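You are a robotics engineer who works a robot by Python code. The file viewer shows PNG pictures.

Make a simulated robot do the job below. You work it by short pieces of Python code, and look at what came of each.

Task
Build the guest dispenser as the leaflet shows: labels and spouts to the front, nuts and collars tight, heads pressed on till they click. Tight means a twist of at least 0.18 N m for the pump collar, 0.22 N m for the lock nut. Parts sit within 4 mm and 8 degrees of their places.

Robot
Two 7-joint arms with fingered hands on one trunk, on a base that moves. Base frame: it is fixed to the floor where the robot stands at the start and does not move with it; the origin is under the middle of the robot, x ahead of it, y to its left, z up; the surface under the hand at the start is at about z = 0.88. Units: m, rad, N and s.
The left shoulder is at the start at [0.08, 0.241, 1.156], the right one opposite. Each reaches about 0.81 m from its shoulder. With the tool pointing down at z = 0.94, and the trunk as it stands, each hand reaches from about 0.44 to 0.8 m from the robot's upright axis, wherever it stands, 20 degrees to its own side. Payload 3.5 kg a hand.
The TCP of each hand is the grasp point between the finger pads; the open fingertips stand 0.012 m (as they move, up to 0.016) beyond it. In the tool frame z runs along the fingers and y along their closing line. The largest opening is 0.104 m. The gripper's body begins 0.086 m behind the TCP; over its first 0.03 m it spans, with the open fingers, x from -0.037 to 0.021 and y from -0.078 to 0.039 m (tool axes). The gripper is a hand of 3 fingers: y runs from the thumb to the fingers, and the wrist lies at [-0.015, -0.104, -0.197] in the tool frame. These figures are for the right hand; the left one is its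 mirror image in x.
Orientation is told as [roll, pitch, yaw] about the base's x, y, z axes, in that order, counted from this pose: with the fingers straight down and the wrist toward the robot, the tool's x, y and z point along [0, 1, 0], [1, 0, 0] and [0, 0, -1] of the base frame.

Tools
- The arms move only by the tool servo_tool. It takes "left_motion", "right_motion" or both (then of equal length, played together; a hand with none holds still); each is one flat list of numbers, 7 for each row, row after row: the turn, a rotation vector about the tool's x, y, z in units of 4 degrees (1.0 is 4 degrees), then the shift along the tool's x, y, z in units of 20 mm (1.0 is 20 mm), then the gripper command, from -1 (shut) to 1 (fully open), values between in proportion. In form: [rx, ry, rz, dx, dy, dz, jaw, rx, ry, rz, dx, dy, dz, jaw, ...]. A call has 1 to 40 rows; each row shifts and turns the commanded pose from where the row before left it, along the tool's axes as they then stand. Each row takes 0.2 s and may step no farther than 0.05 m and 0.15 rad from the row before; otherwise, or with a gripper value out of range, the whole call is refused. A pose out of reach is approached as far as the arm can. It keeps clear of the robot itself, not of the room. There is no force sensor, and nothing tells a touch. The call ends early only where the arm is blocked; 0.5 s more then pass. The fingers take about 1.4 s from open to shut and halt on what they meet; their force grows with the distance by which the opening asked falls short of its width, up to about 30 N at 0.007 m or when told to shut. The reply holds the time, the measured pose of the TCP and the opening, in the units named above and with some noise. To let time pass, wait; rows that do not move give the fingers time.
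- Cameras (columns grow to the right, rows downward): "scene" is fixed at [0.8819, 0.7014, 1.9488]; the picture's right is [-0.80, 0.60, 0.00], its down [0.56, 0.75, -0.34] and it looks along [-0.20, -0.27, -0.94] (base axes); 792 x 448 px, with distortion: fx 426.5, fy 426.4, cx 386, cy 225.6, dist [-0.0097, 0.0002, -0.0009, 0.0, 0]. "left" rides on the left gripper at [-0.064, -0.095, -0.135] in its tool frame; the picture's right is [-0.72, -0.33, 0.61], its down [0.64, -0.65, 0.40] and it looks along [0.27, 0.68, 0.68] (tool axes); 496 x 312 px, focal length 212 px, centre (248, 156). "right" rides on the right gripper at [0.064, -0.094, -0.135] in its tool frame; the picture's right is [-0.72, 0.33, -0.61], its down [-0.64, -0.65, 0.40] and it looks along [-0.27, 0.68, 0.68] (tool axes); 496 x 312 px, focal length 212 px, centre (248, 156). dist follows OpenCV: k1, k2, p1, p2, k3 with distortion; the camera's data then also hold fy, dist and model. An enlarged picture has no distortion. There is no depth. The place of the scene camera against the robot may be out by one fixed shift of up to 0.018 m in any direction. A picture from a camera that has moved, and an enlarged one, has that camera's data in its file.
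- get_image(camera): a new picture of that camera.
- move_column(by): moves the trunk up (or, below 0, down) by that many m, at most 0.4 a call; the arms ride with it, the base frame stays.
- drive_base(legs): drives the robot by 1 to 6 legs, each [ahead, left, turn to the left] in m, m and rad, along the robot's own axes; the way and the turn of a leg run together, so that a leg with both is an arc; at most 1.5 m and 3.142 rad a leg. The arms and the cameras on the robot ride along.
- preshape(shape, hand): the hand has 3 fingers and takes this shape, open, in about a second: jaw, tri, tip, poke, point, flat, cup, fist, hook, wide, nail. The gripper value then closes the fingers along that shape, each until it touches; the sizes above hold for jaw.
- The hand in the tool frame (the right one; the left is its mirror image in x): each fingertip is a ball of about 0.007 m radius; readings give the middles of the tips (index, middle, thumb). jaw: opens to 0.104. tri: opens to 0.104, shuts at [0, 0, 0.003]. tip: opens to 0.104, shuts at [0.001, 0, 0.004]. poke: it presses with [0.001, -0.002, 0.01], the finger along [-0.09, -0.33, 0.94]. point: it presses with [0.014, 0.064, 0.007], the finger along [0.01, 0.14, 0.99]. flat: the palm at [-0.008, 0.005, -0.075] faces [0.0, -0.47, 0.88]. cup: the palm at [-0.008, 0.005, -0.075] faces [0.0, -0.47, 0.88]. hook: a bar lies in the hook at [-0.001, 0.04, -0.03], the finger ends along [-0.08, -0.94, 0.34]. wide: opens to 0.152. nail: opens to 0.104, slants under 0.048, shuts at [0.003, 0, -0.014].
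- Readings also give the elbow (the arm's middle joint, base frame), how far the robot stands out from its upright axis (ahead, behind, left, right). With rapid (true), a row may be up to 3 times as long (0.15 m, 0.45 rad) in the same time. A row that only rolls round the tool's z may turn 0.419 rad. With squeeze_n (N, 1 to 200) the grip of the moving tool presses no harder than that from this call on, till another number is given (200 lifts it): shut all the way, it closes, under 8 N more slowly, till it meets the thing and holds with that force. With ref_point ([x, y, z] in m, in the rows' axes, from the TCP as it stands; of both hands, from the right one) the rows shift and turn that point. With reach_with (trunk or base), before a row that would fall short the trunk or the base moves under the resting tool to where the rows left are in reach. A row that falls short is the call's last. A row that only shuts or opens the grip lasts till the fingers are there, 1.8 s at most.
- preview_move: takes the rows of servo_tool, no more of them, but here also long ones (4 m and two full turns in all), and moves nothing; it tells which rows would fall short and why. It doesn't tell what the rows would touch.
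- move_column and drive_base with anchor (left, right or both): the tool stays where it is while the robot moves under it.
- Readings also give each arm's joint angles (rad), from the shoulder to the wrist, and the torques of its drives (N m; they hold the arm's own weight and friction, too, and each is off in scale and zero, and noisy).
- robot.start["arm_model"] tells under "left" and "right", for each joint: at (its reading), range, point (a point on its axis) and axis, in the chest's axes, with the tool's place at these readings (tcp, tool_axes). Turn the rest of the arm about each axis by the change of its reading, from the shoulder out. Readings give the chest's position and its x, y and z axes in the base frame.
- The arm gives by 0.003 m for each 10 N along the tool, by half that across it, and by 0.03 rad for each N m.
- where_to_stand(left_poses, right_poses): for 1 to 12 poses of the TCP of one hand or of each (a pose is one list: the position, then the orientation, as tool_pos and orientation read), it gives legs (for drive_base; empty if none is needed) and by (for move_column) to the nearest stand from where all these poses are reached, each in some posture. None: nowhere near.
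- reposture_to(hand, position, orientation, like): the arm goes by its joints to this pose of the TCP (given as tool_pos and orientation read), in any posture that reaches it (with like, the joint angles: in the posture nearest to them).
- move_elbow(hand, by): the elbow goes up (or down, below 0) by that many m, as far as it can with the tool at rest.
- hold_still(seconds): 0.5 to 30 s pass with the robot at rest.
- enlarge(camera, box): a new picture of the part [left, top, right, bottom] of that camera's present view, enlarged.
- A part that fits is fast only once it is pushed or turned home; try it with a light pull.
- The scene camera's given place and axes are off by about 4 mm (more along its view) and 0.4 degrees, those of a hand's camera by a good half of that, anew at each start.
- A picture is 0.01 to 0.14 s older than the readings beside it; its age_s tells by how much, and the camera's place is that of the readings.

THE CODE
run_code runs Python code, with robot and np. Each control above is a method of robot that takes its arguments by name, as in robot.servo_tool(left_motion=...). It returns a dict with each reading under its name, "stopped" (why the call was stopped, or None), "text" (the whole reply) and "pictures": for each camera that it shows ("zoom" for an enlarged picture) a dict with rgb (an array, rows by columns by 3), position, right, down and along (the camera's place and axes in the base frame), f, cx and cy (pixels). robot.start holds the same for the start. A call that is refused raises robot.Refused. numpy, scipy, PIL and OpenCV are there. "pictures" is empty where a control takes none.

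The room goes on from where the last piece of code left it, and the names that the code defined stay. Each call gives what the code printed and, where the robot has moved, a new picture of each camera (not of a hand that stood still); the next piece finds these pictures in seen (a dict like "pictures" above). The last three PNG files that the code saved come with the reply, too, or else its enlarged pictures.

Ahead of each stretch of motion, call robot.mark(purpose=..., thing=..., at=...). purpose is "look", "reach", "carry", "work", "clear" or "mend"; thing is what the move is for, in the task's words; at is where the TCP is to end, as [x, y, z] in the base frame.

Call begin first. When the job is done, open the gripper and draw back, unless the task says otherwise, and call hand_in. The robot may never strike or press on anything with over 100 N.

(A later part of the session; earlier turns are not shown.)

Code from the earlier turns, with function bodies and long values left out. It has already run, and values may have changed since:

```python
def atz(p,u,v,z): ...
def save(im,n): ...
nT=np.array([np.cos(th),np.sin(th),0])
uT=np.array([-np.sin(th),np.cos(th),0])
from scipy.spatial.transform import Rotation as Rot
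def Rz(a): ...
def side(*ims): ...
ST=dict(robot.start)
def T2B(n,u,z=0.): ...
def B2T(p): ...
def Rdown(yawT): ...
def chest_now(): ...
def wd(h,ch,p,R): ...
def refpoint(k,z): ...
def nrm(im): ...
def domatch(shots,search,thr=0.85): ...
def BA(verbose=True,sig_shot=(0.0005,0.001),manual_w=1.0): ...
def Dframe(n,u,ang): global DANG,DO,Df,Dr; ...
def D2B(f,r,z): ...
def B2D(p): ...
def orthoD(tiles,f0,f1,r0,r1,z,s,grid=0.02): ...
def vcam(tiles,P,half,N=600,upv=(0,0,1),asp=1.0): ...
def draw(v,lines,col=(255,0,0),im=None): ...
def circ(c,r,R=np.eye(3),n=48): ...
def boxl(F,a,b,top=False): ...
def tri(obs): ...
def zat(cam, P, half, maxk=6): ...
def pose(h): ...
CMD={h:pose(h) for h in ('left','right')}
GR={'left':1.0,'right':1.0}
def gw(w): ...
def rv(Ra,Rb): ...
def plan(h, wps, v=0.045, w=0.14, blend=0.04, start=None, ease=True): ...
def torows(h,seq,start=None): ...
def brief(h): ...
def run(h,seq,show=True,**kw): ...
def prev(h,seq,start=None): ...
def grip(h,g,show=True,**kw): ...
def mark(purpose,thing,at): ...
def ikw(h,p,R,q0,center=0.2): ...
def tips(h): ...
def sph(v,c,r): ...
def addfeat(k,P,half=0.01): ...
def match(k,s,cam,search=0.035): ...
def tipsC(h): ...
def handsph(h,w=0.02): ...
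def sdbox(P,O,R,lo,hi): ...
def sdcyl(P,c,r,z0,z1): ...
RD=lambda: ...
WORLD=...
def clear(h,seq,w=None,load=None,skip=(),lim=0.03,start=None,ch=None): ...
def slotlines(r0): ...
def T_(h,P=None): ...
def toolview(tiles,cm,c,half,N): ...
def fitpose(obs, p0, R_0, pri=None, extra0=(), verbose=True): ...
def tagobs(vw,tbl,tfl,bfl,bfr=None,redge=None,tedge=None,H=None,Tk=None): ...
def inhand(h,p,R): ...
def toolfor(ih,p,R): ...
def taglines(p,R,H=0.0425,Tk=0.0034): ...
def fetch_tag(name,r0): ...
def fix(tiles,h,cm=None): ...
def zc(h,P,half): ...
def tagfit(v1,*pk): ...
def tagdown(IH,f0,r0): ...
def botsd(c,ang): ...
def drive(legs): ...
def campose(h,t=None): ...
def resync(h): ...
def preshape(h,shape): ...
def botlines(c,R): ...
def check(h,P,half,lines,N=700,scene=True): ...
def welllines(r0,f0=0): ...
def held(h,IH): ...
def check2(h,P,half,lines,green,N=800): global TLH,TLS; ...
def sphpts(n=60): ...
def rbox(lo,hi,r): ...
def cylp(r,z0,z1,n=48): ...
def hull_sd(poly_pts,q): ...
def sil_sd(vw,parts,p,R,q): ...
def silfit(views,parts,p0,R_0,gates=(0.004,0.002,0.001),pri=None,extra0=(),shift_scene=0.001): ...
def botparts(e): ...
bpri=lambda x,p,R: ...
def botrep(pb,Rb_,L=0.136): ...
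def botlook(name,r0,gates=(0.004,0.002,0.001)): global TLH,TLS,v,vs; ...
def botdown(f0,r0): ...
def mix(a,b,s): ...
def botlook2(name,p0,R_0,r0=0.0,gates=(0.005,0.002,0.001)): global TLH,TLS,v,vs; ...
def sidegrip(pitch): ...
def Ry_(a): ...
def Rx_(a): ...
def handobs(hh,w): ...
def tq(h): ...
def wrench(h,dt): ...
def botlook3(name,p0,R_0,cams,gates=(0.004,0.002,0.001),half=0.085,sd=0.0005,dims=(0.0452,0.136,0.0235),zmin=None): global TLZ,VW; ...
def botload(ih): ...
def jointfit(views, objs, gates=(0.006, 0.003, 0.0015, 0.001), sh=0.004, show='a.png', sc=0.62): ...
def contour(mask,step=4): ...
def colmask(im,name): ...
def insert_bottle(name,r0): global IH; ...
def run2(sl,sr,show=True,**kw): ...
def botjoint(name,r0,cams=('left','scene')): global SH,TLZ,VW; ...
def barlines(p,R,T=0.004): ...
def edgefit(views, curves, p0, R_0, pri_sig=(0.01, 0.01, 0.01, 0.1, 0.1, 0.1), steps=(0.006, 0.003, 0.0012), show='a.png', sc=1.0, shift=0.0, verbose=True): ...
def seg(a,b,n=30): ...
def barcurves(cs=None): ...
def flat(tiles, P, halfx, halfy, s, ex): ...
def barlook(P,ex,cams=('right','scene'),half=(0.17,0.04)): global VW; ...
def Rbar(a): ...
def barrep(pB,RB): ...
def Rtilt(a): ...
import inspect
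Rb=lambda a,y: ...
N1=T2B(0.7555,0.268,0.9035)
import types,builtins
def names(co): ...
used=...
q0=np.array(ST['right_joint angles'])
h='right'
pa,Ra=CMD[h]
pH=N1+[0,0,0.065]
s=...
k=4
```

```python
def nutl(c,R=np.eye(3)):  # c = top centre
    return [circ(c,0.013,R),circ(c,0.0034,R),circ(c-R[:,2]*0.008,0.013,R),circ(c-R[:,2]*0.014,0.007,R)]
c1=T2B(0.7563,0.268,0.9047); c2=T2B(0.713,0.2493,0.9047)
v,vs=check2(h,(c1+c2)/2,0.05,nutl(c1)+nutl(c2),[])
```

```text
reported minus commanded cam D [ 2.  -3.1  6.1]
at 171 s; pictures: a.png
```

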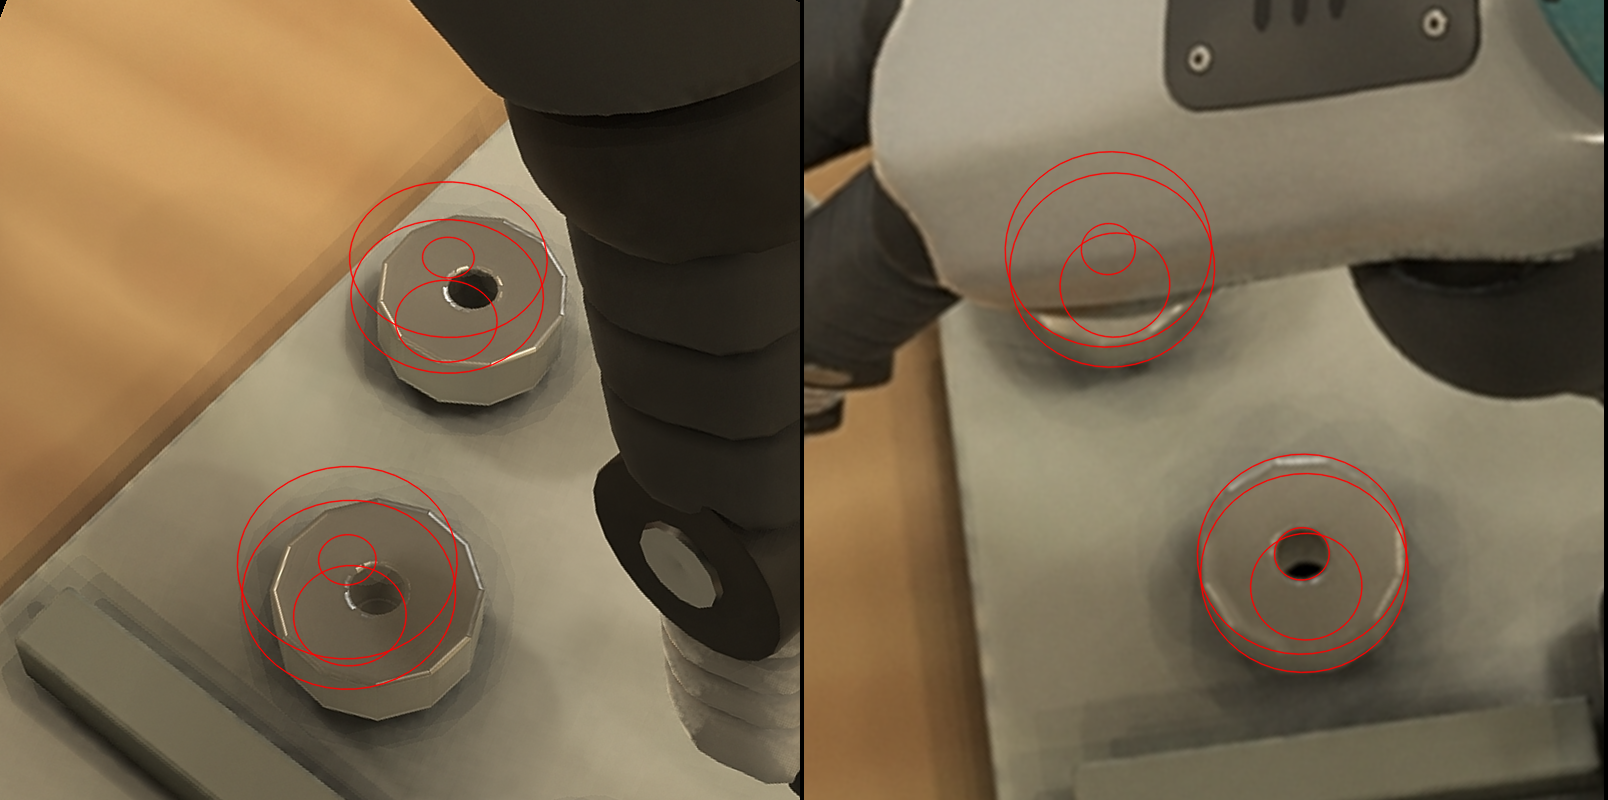

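```python
for z in (0.894,0.897,0.900,0.903,0.906):
    a=atz(v,377.5,594,z); b=atz(v,472,289,z); w_=np.linalg.norm(atz(v,271,598,z)-atz(v,486,592,z))
    print(z,B2T(a).round(4),B2T(b).round(4),'dist %.4f'%np.linalg.norm(a-b),'dia %.4f'%w_)
print('scene dist',np.linalg.norm(c1-c2))
vr=vcam(zat(h,(c1+c2)/2,0.05),(c1+c2)/2,0.05,800)
save(side(draw(vr,nutl(c1)+nutl(c2))),'a.png')
```

```text
0.894 [0.7532 0.2701 0.894 ] [0.7085 0.2503 0.894 ] dist 0.0489 dia 0.0265
0.897 [0.7545 0.2711 0.897 ] [0.7104 0.2516 0.897 ] dist 0.0482 dia 0.0261
0.9 [0.7557 0.2721 0.9   ] [0.7123 0.2529 0.9   ] dist 0.0475 dia 0.0258
0.903 [0.7569 0.2732 0.903 ] [0.7141 0.2543 0.903 ] dist 0.0468 dia 0.0254
0.906 [0.7582 0.2742 0.906 ] [0.716  0.2556 0.906 ] dist 0.0461 dia 0.0250
scene dist 0.047165453459073206
at 171 s; pictures: a.png
```

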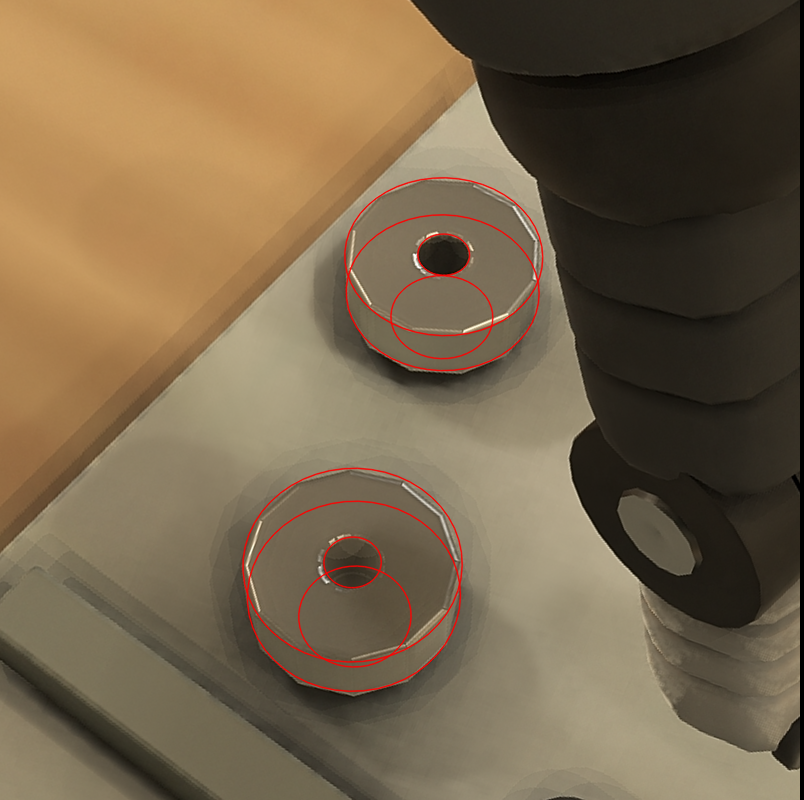

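```python
resync(h)
WORLD['tray']=lambda P: sdbox(P,T2B(0,0,0),np.array([nT,uT,[0,0,1]]).T,(0.765,0.303,0.889),(0.987,0.351,0.907))
WORLD['strip']=lambda P: sdbox(P,T2B(0,0,0),np.array([nT,uT,[0,0,1]]).T,(0.777,0.236,0.889),(0.789,0.300,0.899))
Rg=Rdown(275); pg=c1+Rg@[0,0.001,0]; pg[2]=0.9045
s=plan(h,[(pg+[0,0,0.03],Rg,gw(0.037),0.015),(pg,Rg,gw(0.037),0.012)],w=0.1)
clear(h,s); prev(h,s)
mark('reach','lock nut',pg)
run(h,s); print(ST['right_fingertips'])
v,vs=check2(h,c1,0.04,nutl(c1),[circ(t,0.007) for t in tipsC(h)])
```

```text
tcp vs cam [-1.4  0.9  0.3] [-0.16  0.04  0.07]
clear: {'table': (4, 8, 'z0.00'), 'tray': (5, 8, 'z-0.01'), 'strip': (5, 8, 'z0.00')} wrist dist 0.54..0.58 rows 8
8 rows: every row is in reach
right fingertips at the last pose, as now bent (base frame): [[0.612, 0.511, 0.9], [0.596, 0.504, 0.899], [0.547, 0.607, 0.901]]
t 173.6 right T [0.7557 0.2676 0.9029] D [-0.1588  0.2417  0.9029] oriT [ -0.5  -0.1 -84.9] w 0.0376 | err mm [-0.7  0.6 -1.6] deg [-0.28  0.37  0.11] 
   q [1.227, 0.763, -0.949, 0.229, 1.834, -1.492, -1.862] tq [12.27, 5.21, 1.47, 1.86, 0.28, -0.13, 0.04] el [1.   0.32 1.17] chest z 1.2596 stopped: None
[[0.0089, 0.0252, 0.0037], [-0.0089, 0.025, 0.0037], [-0.0004, -0.0262, 0.0034]]
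reported minus commanded cam D [ 0.3  0.6 -1.5]
at 174 s; pictures: scene, right, a.png
```

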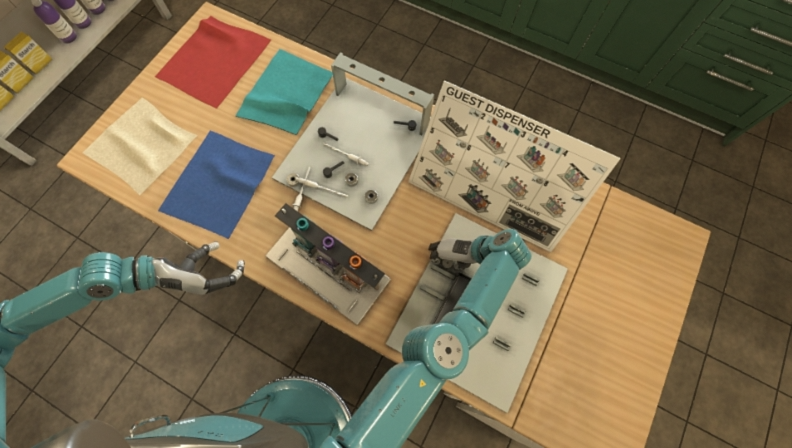

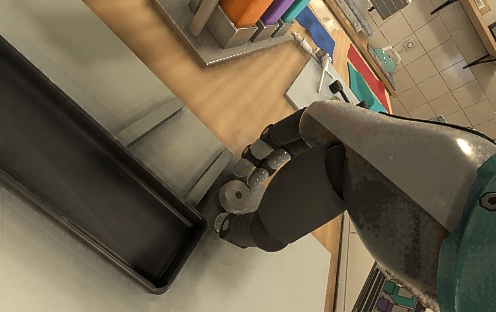

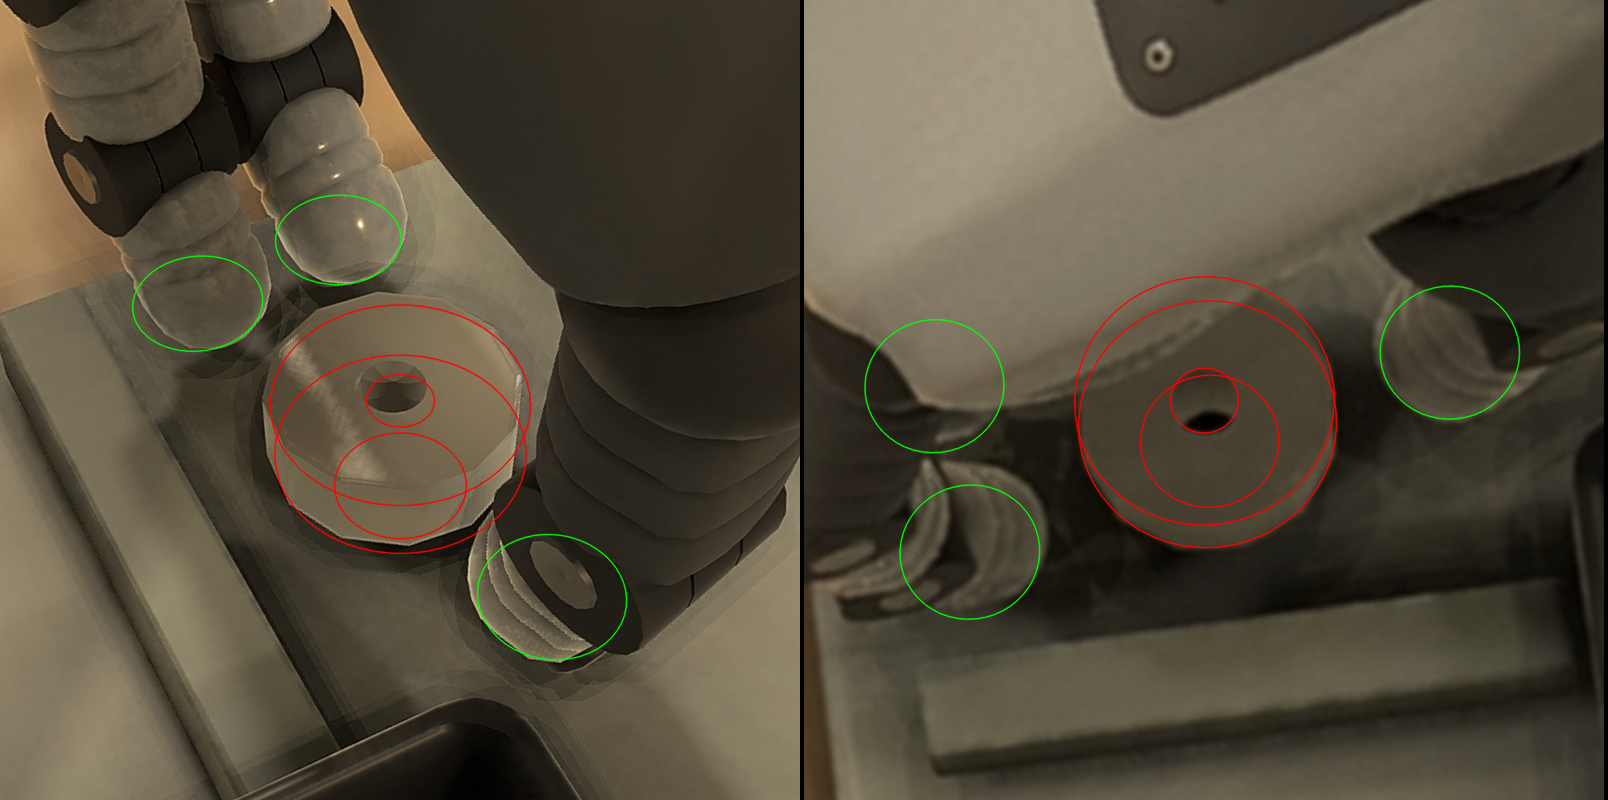

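```python
mark('reach','lock nut',CMD[h][0])
run(h,[(*CMD[h],gw(0.028)),(*CMD[h],gw(0.023)),(*CMD[h],gw(0.0195))],squeeze_n=30); print(ST['right_fingertips'])
v,vs=check2(h,c1,0.04,nutl(c1),[circ(t,0.007) for t in tipsC(h)])
```

```text
t 175.9 right T [0.7558 0.2676 0.9027] D [-0.1587  0.2417  0.9027] oriT [ -0.3   0.  -84.8] w 0.021 | err mm [-0.6  0.6 -1.8] deg [-0.14  0.25  0.17] 
   q [1.227, 0.763, -0.949, 0.23, 1.834, -1.492, -1.862] tq [12.28, 5.5, 1.75, 1.82, 0.35, -0.23, -0.02] el [1.   0.32 1.17] chest z 1.2597 stopped: None
[[0.0084, 0.0164, 0.0038], [-0.0094, 0.0159, 0.003], [-0.0002, -0.0167, 0.0022]]
reported minus commanded cam D [ 0.3  0.4 -1.6]
at 176 s; pictures: scene, right, a.png
```

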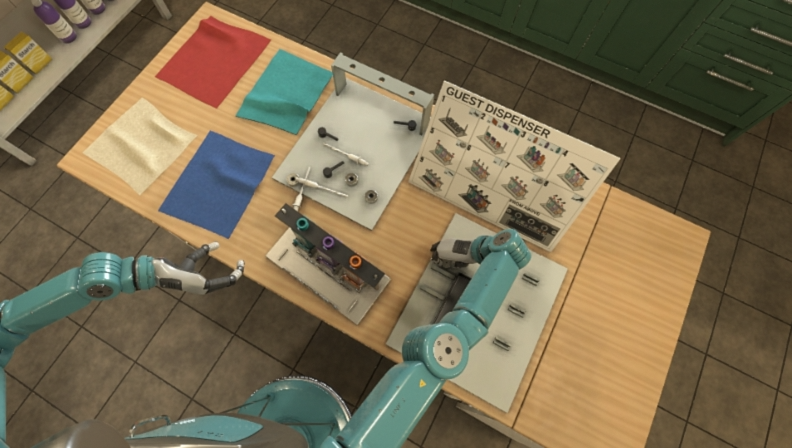

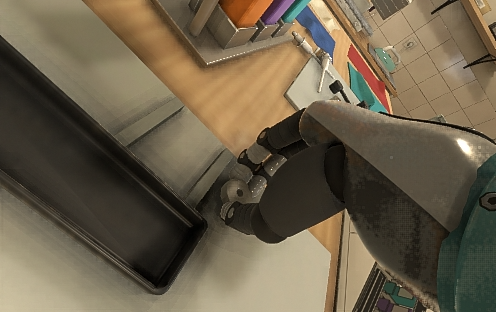

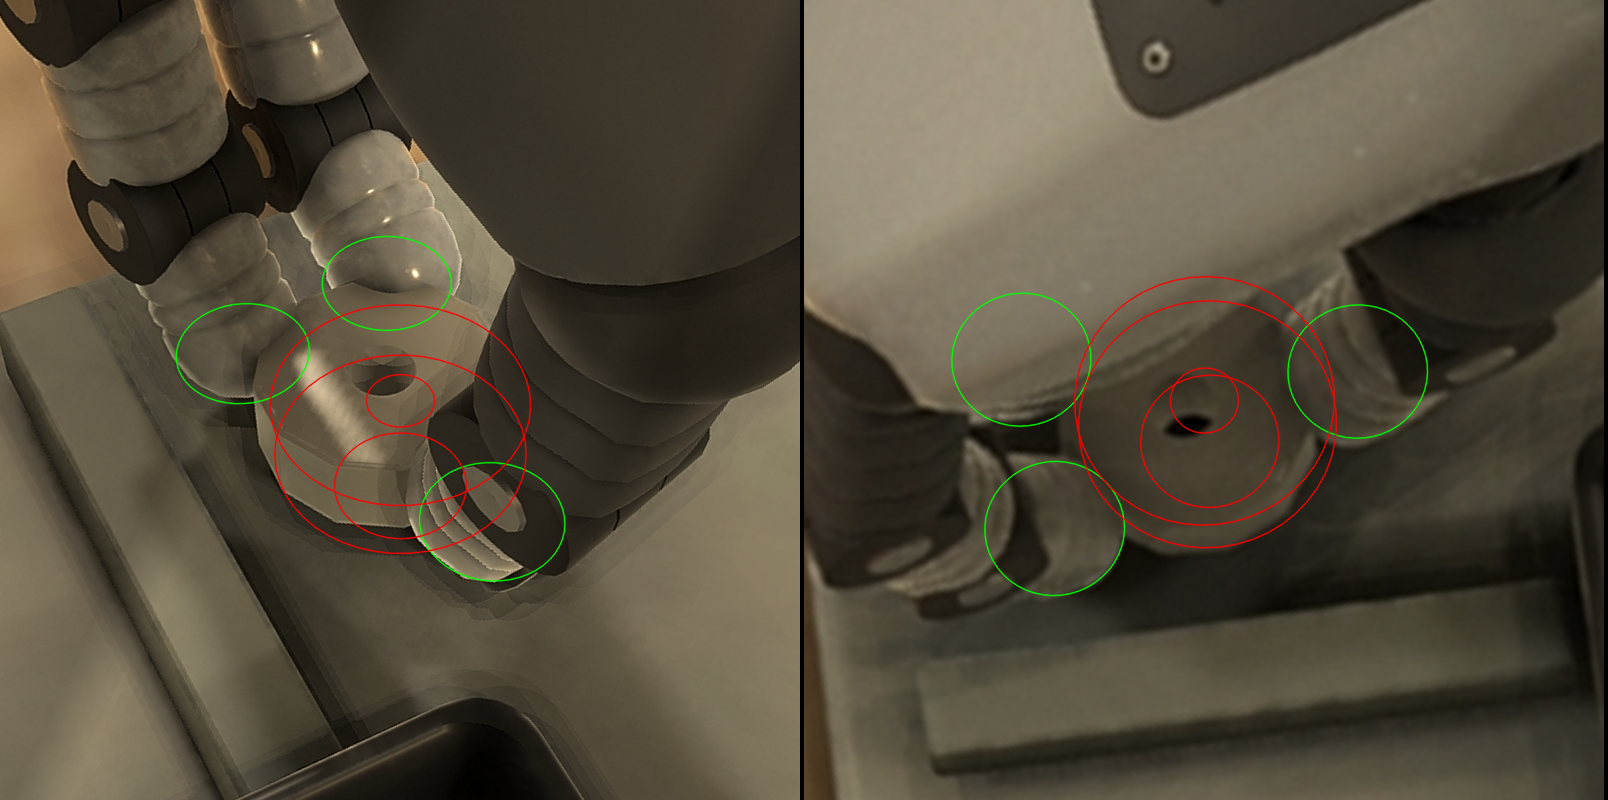

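```python
def nutview(h,P,half=0.02,N=1000):
    tl=fix(zat(h,P,half),h); return vcam(tl,P,half,N)
def boost(im,lo=1,hi=99.5):
    a,b=np.percentile(im,[lo,hi]); return np.clip((im.astype(float)-a)/(b-a)*255,0,255).astype(np.uint8)
vn=nutview(h,c1+[0,0,-0.002]); vsn=vcam(zat('scene',c1,0.02),c1,0.02,500,upv=-Df)
save(side(boost(vn['rgb']),boost(vsn['rgb'])),'a.png')
```

```text
at 176 s; pictures: a.png
```

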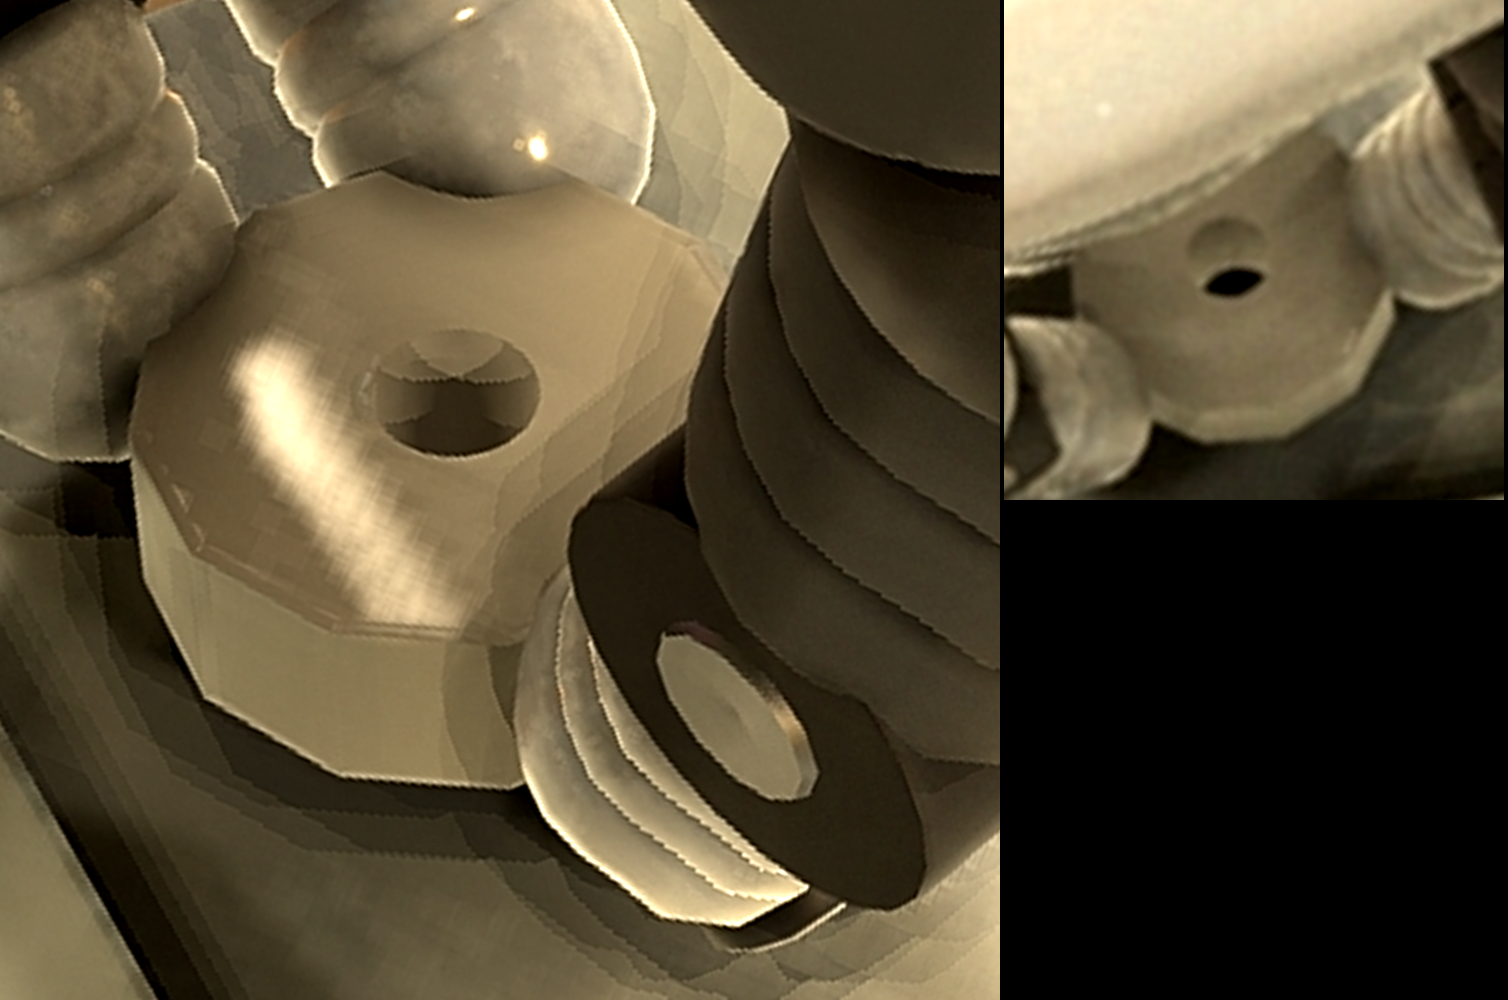

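```python
def vx(k,z,r=0.013): a=np.radians(30*k); return np.array([r*np.cos(a),r*np.sin(a),z])
def nutfit(vw,top,bot,far,hole,c0,extra_obs=()):
    k0=list(top)[0]; d=atz(vw,*top[k0],c0[2])-atz(vw,*hole,c0[2]); Ri=Rz(np.degrees(np.arctan2(d[1],d[0]))-30*k0)
    obs=[(vw,vx(k,-0.0005),uv) for k,uv in top.items()]+[(vw,(lambda e,k=k: vx(k,-0.0085-e[0])),uv) for k,uv in bot.items()]+[(vw,vx(k,-0.0002,0.0128),uv) for k,uv in far.items()]+[(vw,np.zeros(3),hole)]+list(extra_obs)
    p,R,e=fitpose(obs,c0,Ri,pri=lambda x,p,R:[x[6]/0.0003],extra0=(0,))
    pc,Rc=CMD[h]; print('in tool: centre',(Rc.T@(p-pc)*1000).round(2),'axis',(Rc.T@R[:,2]).round(3),'tilt',np.degrees(np.arccos(R[2,2])).round(1),'T',B2T(p).round(4))
    return p,R
def nut12(p,R): return [np.array([p+R@vx(k,z) for k in range(13)]) for z in (-0.0005,-0.0085)]+[circ(p,0.0034,R),circ(p-R[:,2]*0.015,0.0034,R)]
pN,RN=nutfit(vn,{0:(133,437),1:(194,553),2:(335,635),3:(512,645)},{0:(144,577),1:(206,697),2:(343,776),3:(512,788)},{-2:(247,213),-3:(381,171),-5:(700,238)},(457,394),c1)
save(side(draw(vn,nut12(pN,RN),im=boost(vn['rgb'])),draw(vsn,nut12(pN,RN),im=boost(vsn['rgb']))),'a.png')
```

```text
fit mm [ 1.56 -1.65  3.33] deg [ 2.37 -0.82  0.97] extra [0.29] sd [0.15 1.03 1.25] [0.97 0.87 0.5 ] res [-1.2  0.6 -0.1  0.9  0.4  0.   0.8  0.1 -1.1  0.4 -0.4 -0.1 -0.1 -0.6
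  0.4 -0.8  0.4  0.6  2.5 -0.5 -1.   0.5 -0.6 -1.   1. ]
in tool: centre [ 0.77  1.14 -3.53] axis [-0.029  0.033 -0.999] tilt 2.5 T [0.7573 0.2659 0.908 ]
at 176 s; pictures: a.png
```

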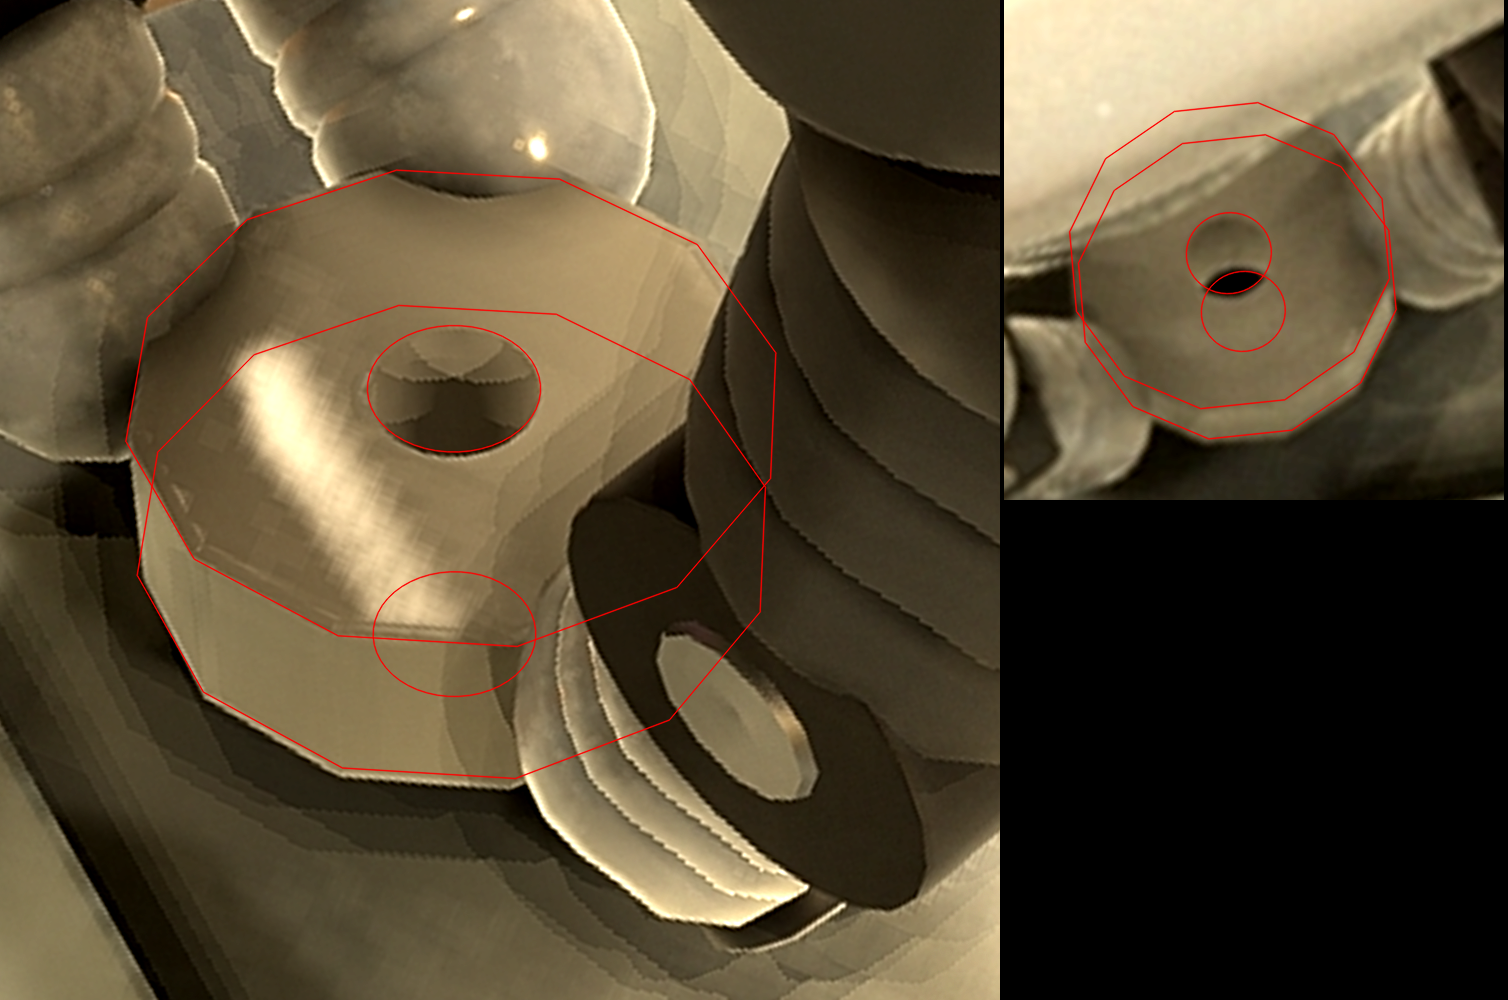

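```python
SR=D2B(-0.0007,0.1345,1.0285); SL=D2B(-0.0007,-0.136,1.0285)
IH=inhand(h,pN,RN); print(IH[0])
pa,Ra=CMD[h]
Rs=Rdown(332); off=np.array([0.0008,0.0007,0])
pt=SR+[0,0,0.0125+0.012]-Rs@off
s=plan(h,[(pa+[0,0,0.03],Ra,None,0.02),(T2B(0.80,0.24,1.05),Rdown(295),None),(pt+[0,0,0.018],Rdown(328),None),(pt,Rs,None,0.01)])
clear(h,s,w=0.021,load=np.array([[0,0,0.002,0.013]])); prev(h,s)
mark('carry','lock nut',pt)
run(h,s); print(ST['right_fingertips'])
def studl(S): return [circ(S,0.003),circ(S-[0,0,0.0175],0.003),np.array([S,S-[0,0,0.0175]])]
v,vs=check2(h,SR+[0,0,0.008],0.04,nut12(*held(h,IH)),studl(SR))
```

```text
[ 0.00077425  0.00113885 -0.00352786]
clear: {'table': (3, 1, 'load'), 'postR': (3, 12, 'load'), 'botorange': (30, 12, 'z0.00'), 'bar': (27, 12, 'load'), 'tray': (9, 1, 'z-0.01'), 'strip': (7, 1, 'z0.00')} wrist dist 0.49..0.58 rows 12
12 rows: every row is in reach
right fingertips at the last pose, as now bent (base frame): [[0.775, 0.508, 1.047], [0.773, 0.491, 1.048], [0.741, 0.501, 1.049]]
t 178.8 right T [0.8968 0.1429 1.0518] D [-0.0026  0.1366  1.0518] oriT [ -0.2   0.1 -27.8] w 0.0213 | err mm [-0.6  2.7 -1.2] deg [-0.17  0.07  0.18] 
   q [1.318, 0.932, -1.049, 1.347, 1.97, -1.873, -1.667] tq [11.7, 2.37, 4.51, 1.16, 0.35, -0.08, 0.02] el [1.   0.36 1.2 ] chest z 1.2603 stopped: None
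[[0.0084, 0.0164, 0.0038], [-0.0094, 0.0159, 0.003], [0.0016, -0.0157, 0.0015]]
reported minus commanded cam D [-0.8  2.8 -1.7]
at 179 s; pictures: scene, right, a.png
```

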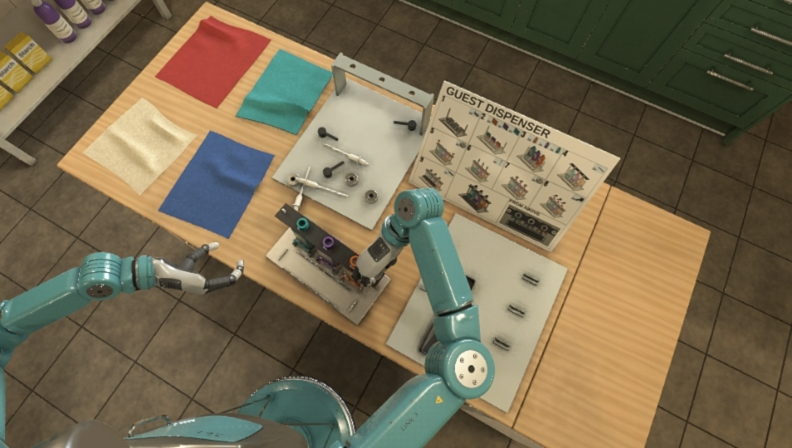

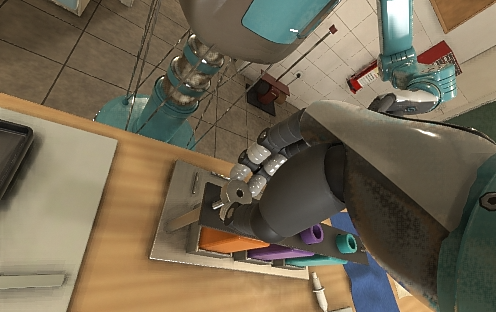

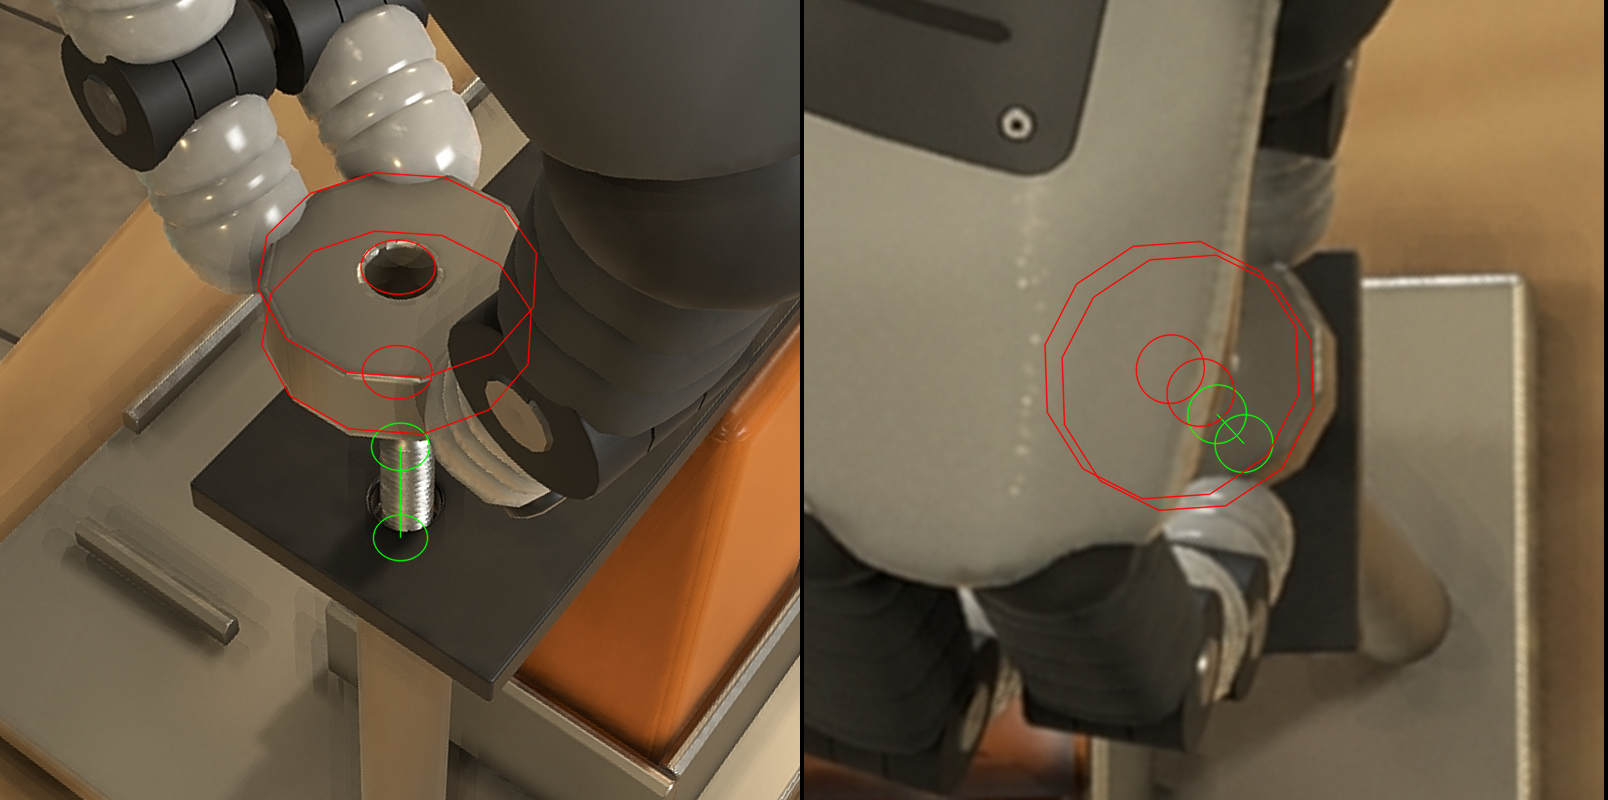

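```python
def heldr(h,ih):
    p,R=campose(h); p2,R2=pose(h); p=(p+p2)/2
    return p+R@ih[0],R@ih[1]
def look3(P,half,lines,green,cams=('right','scene','left'),N=520):
    global V3
    V3={c:vcam(zat(c,P,half),P,half,N,upv=(-Df if c=='scene' else (0,0,1))) for c in cams}
    save(side(*[draw(x,lines(),im=draw(x,green,(0,255,0))) for x in V3.values()]),'a.png')
look3(SR+[0,0,0.008],0.03,lambda:nut12(*heldr(h,IH)),studl(SR))
p_,R_=heldr(h,IH); print(B2D(p_).round(4),B2D(p_-R_[:,2]*0.015).round(4))
```

```text
[-0.0012  0.137   1.055 ] [-0.0016  0.1376  1.04  ]
at 179 s; pictures: a.png
```

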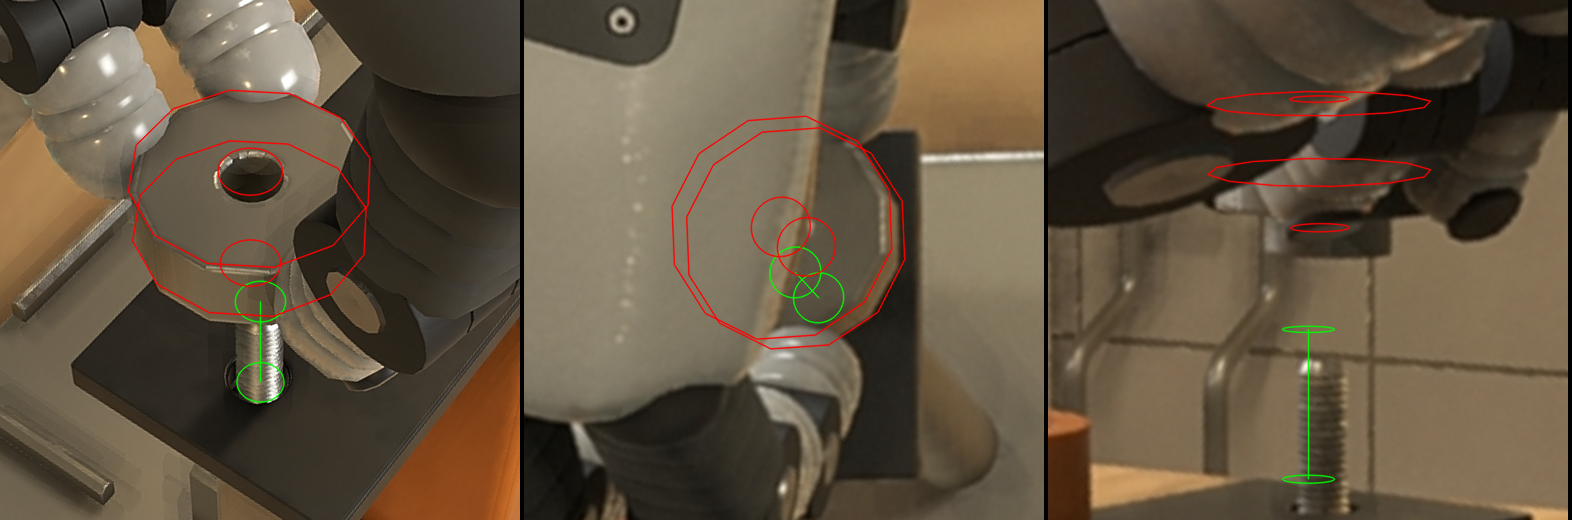

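```python
pa,Ra=CMD[h]
d=Df*0.0009-Dr*0.003
# level the nut by 2 deg about its boss
ax=np.cross(R_[:,2],[0,0,1]); dR=Rot.from_rotvec(ax*0.7).as_matrix()
pb=pa+Ra@(IH[0]-IH[1][:,2]*0.015); R1=dR@Ra; p1=pb+dR@(pa-pb)+d
mark('carry','lock nut',p1-[0,0,0.0105])
run(h,plan(h,[(p1-[0,0,0.004],R1,None,0.004),(p1-[0,0,0.0105],R1,None,0.004)],blend=0.002))
look3(SR+[0,0,0.004],0.03,lambda:nut12(*heldr(h,IH)),studl(SR))
p_,R_=heldr(h,IH); print(B2D(p_).round(4),B2D(p_-R_[:,2]*0.015).round(4))
r=robot.get_image(camera='right'); print([k for k in r.keys()]); 
```

```text
t 180.0 right T [0.8959 0.1392 1.0418] D [-0.003   0.1328  1.0418] oriT [ -1.1  -1.4 -27.7] w 0.0213 | err mm [-1.9  1.8 -0.7] deg [ 0.   -0.01  0.28] 
   q [1.29, 0.925, -1.044, 1.326, 1.977, -1.854, -1.698] tq [11.75, 3.8, 4.52, 1.54, 0.37, -0.02, 0.04] el [1.01 0.36 1.2 ] chest z 1.2602 stopped: None
[-0.0019  0.1333  1.045 ] [-0.0019  0.1335  1.03  ]
['stopped', 'text', 'taken', 'pictures']
at 180 s; pictures: scene, right, a.png
```

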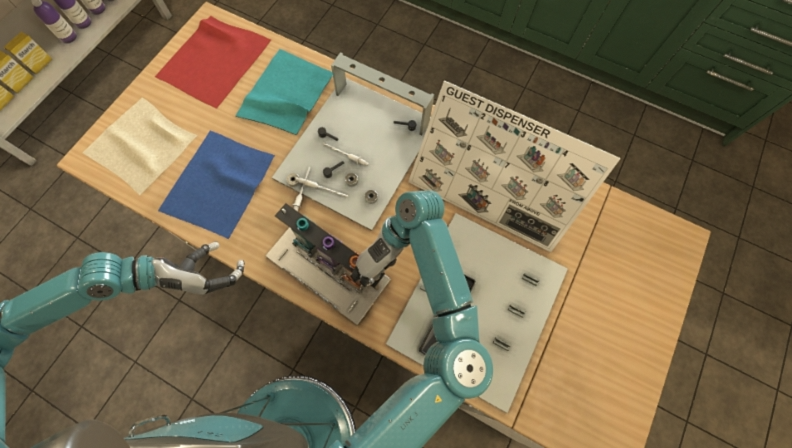

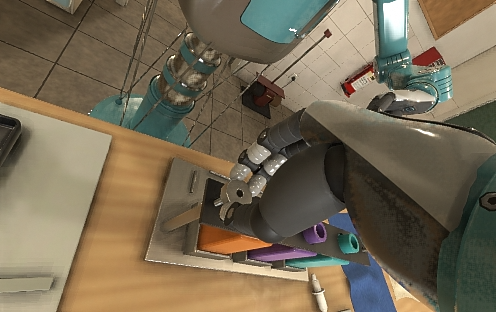

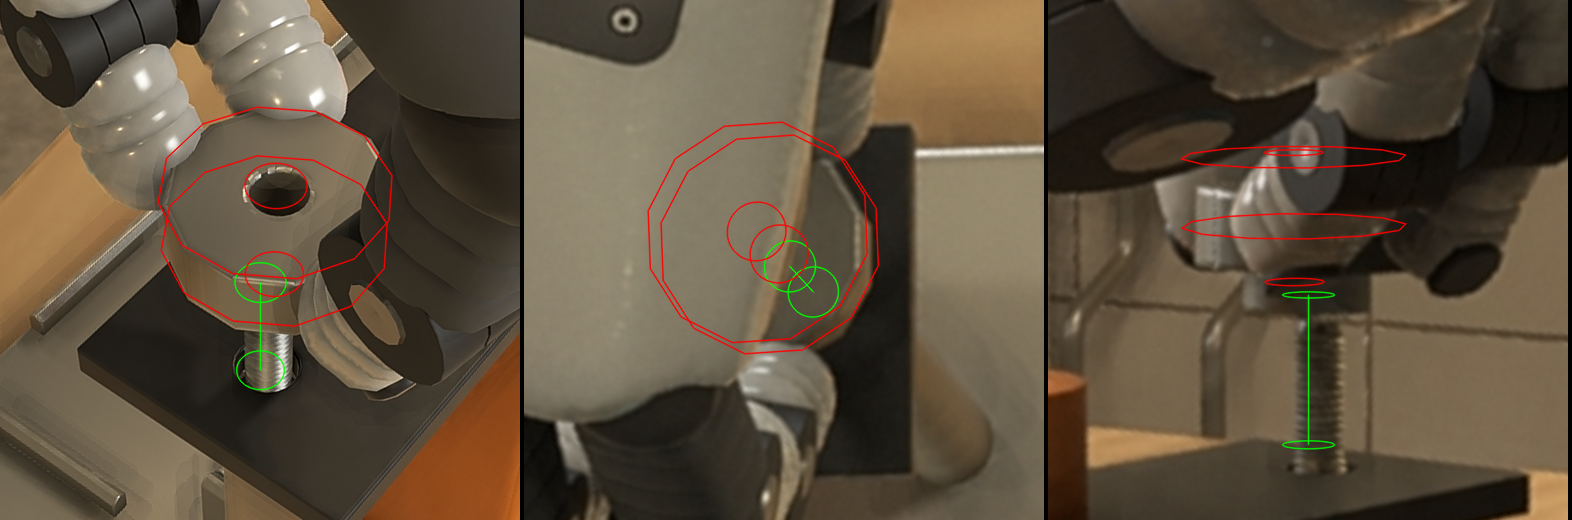

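```python
pa,Ra=CMD[h]; t0=tq(h)
p1=pa+Df*0.0012+Dr*0.0009
mark('carry','lock nut',p1-[0,0,0.0045])
run(h,[(p1,Ra,GR[h]),(p1-[0,0,0.001],Ra,GR[h]),(p1-[0,0,0.003],Ra,GR[h]),(p1-[0,0,0.0045],Ra,GR[h])])
print(wrench(h,tq(h)-t0),ST['right_fingertips'])
look3(SR+[0,0,0.004],0.03,lambda:nut12(*heldr(h,IH)),studl(SR))
p_,R_=heldr(h,IH); print(B2D(p_).round(4),B2D(p_-R_[:,2]*0.015).round(4))
```

```text
t 181.2 right T [0.8983 0.1396 1.0376] D [-7.0000e-04  1.3350e-01  1.0376e+00] oriT [ -1.2  -1.4 -27.7] w 0.0207 | err mm [-0.8  1.4 -0.4] deg [-0.11 -0.01  0.28] 
   q [1.278, 0.934, -1.04, 1.344, 1.977, -1.843, -1.695] tq [10.51, 3.77, 3.69, 1.39, 0.12, 0.02, -0.05] el [1.01 0.36 1.2 ] chest z 1.2603 stopped: None
(array([-0. , -0.1,  3.1]), array([ 0.04,  0.04, -0.05])) [[0.0078, 0.0186, 0.0037], [-0.0094, 0.0159, 0.003], [-0.0004, -0.0162, 0.0019]]
[0.0015 0.1337 1.0415] [0.0014 0.1338 1.0265]
at 181 s; pictures: scene, a.png
```

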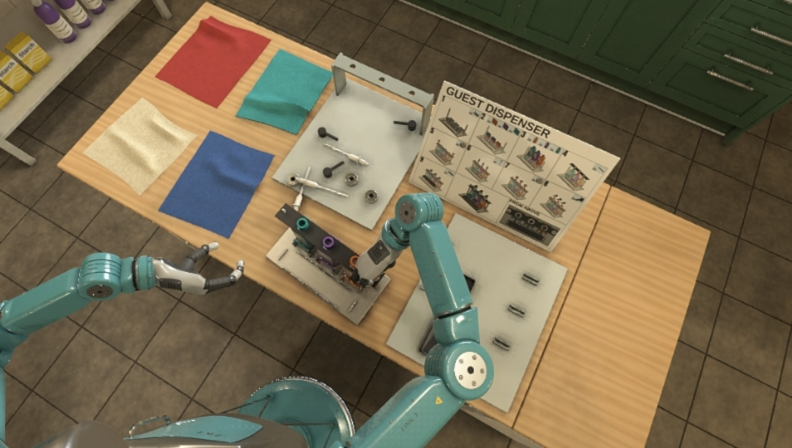

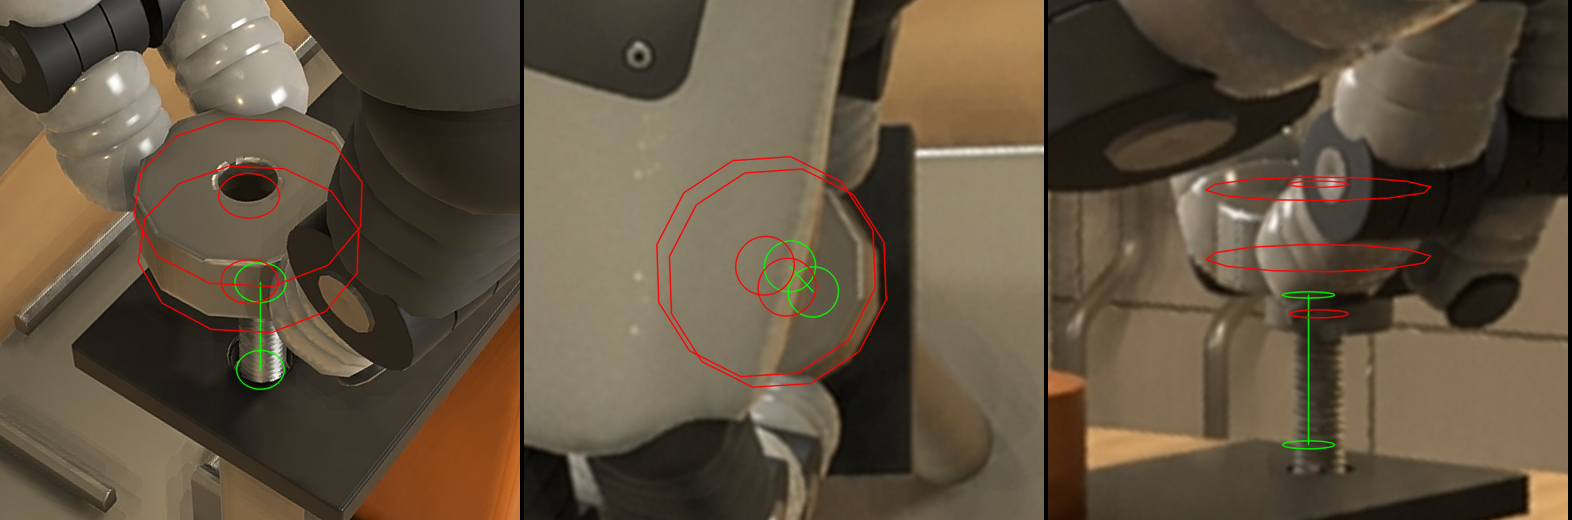

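```python
look3(SR+[0,0,0.001],0.021,lambda:[],[],cams=('right','left'),N=780)
for c in V3: print(c,(RD().T@V3[c]['right']).round(2),(RD().T@V3[c]['along']).round(2))
save(side(*[boost(V3[c]['rgb']) for c in V3]),'a.png')
```

```text
right [-0.81 -0.59  0.  ] [ 0.37 -0.51 -0.78]
left [0.77 0.64 0.  ] [-0.64  0.76 -0.12]
at 181 s; pictures: a.png
```

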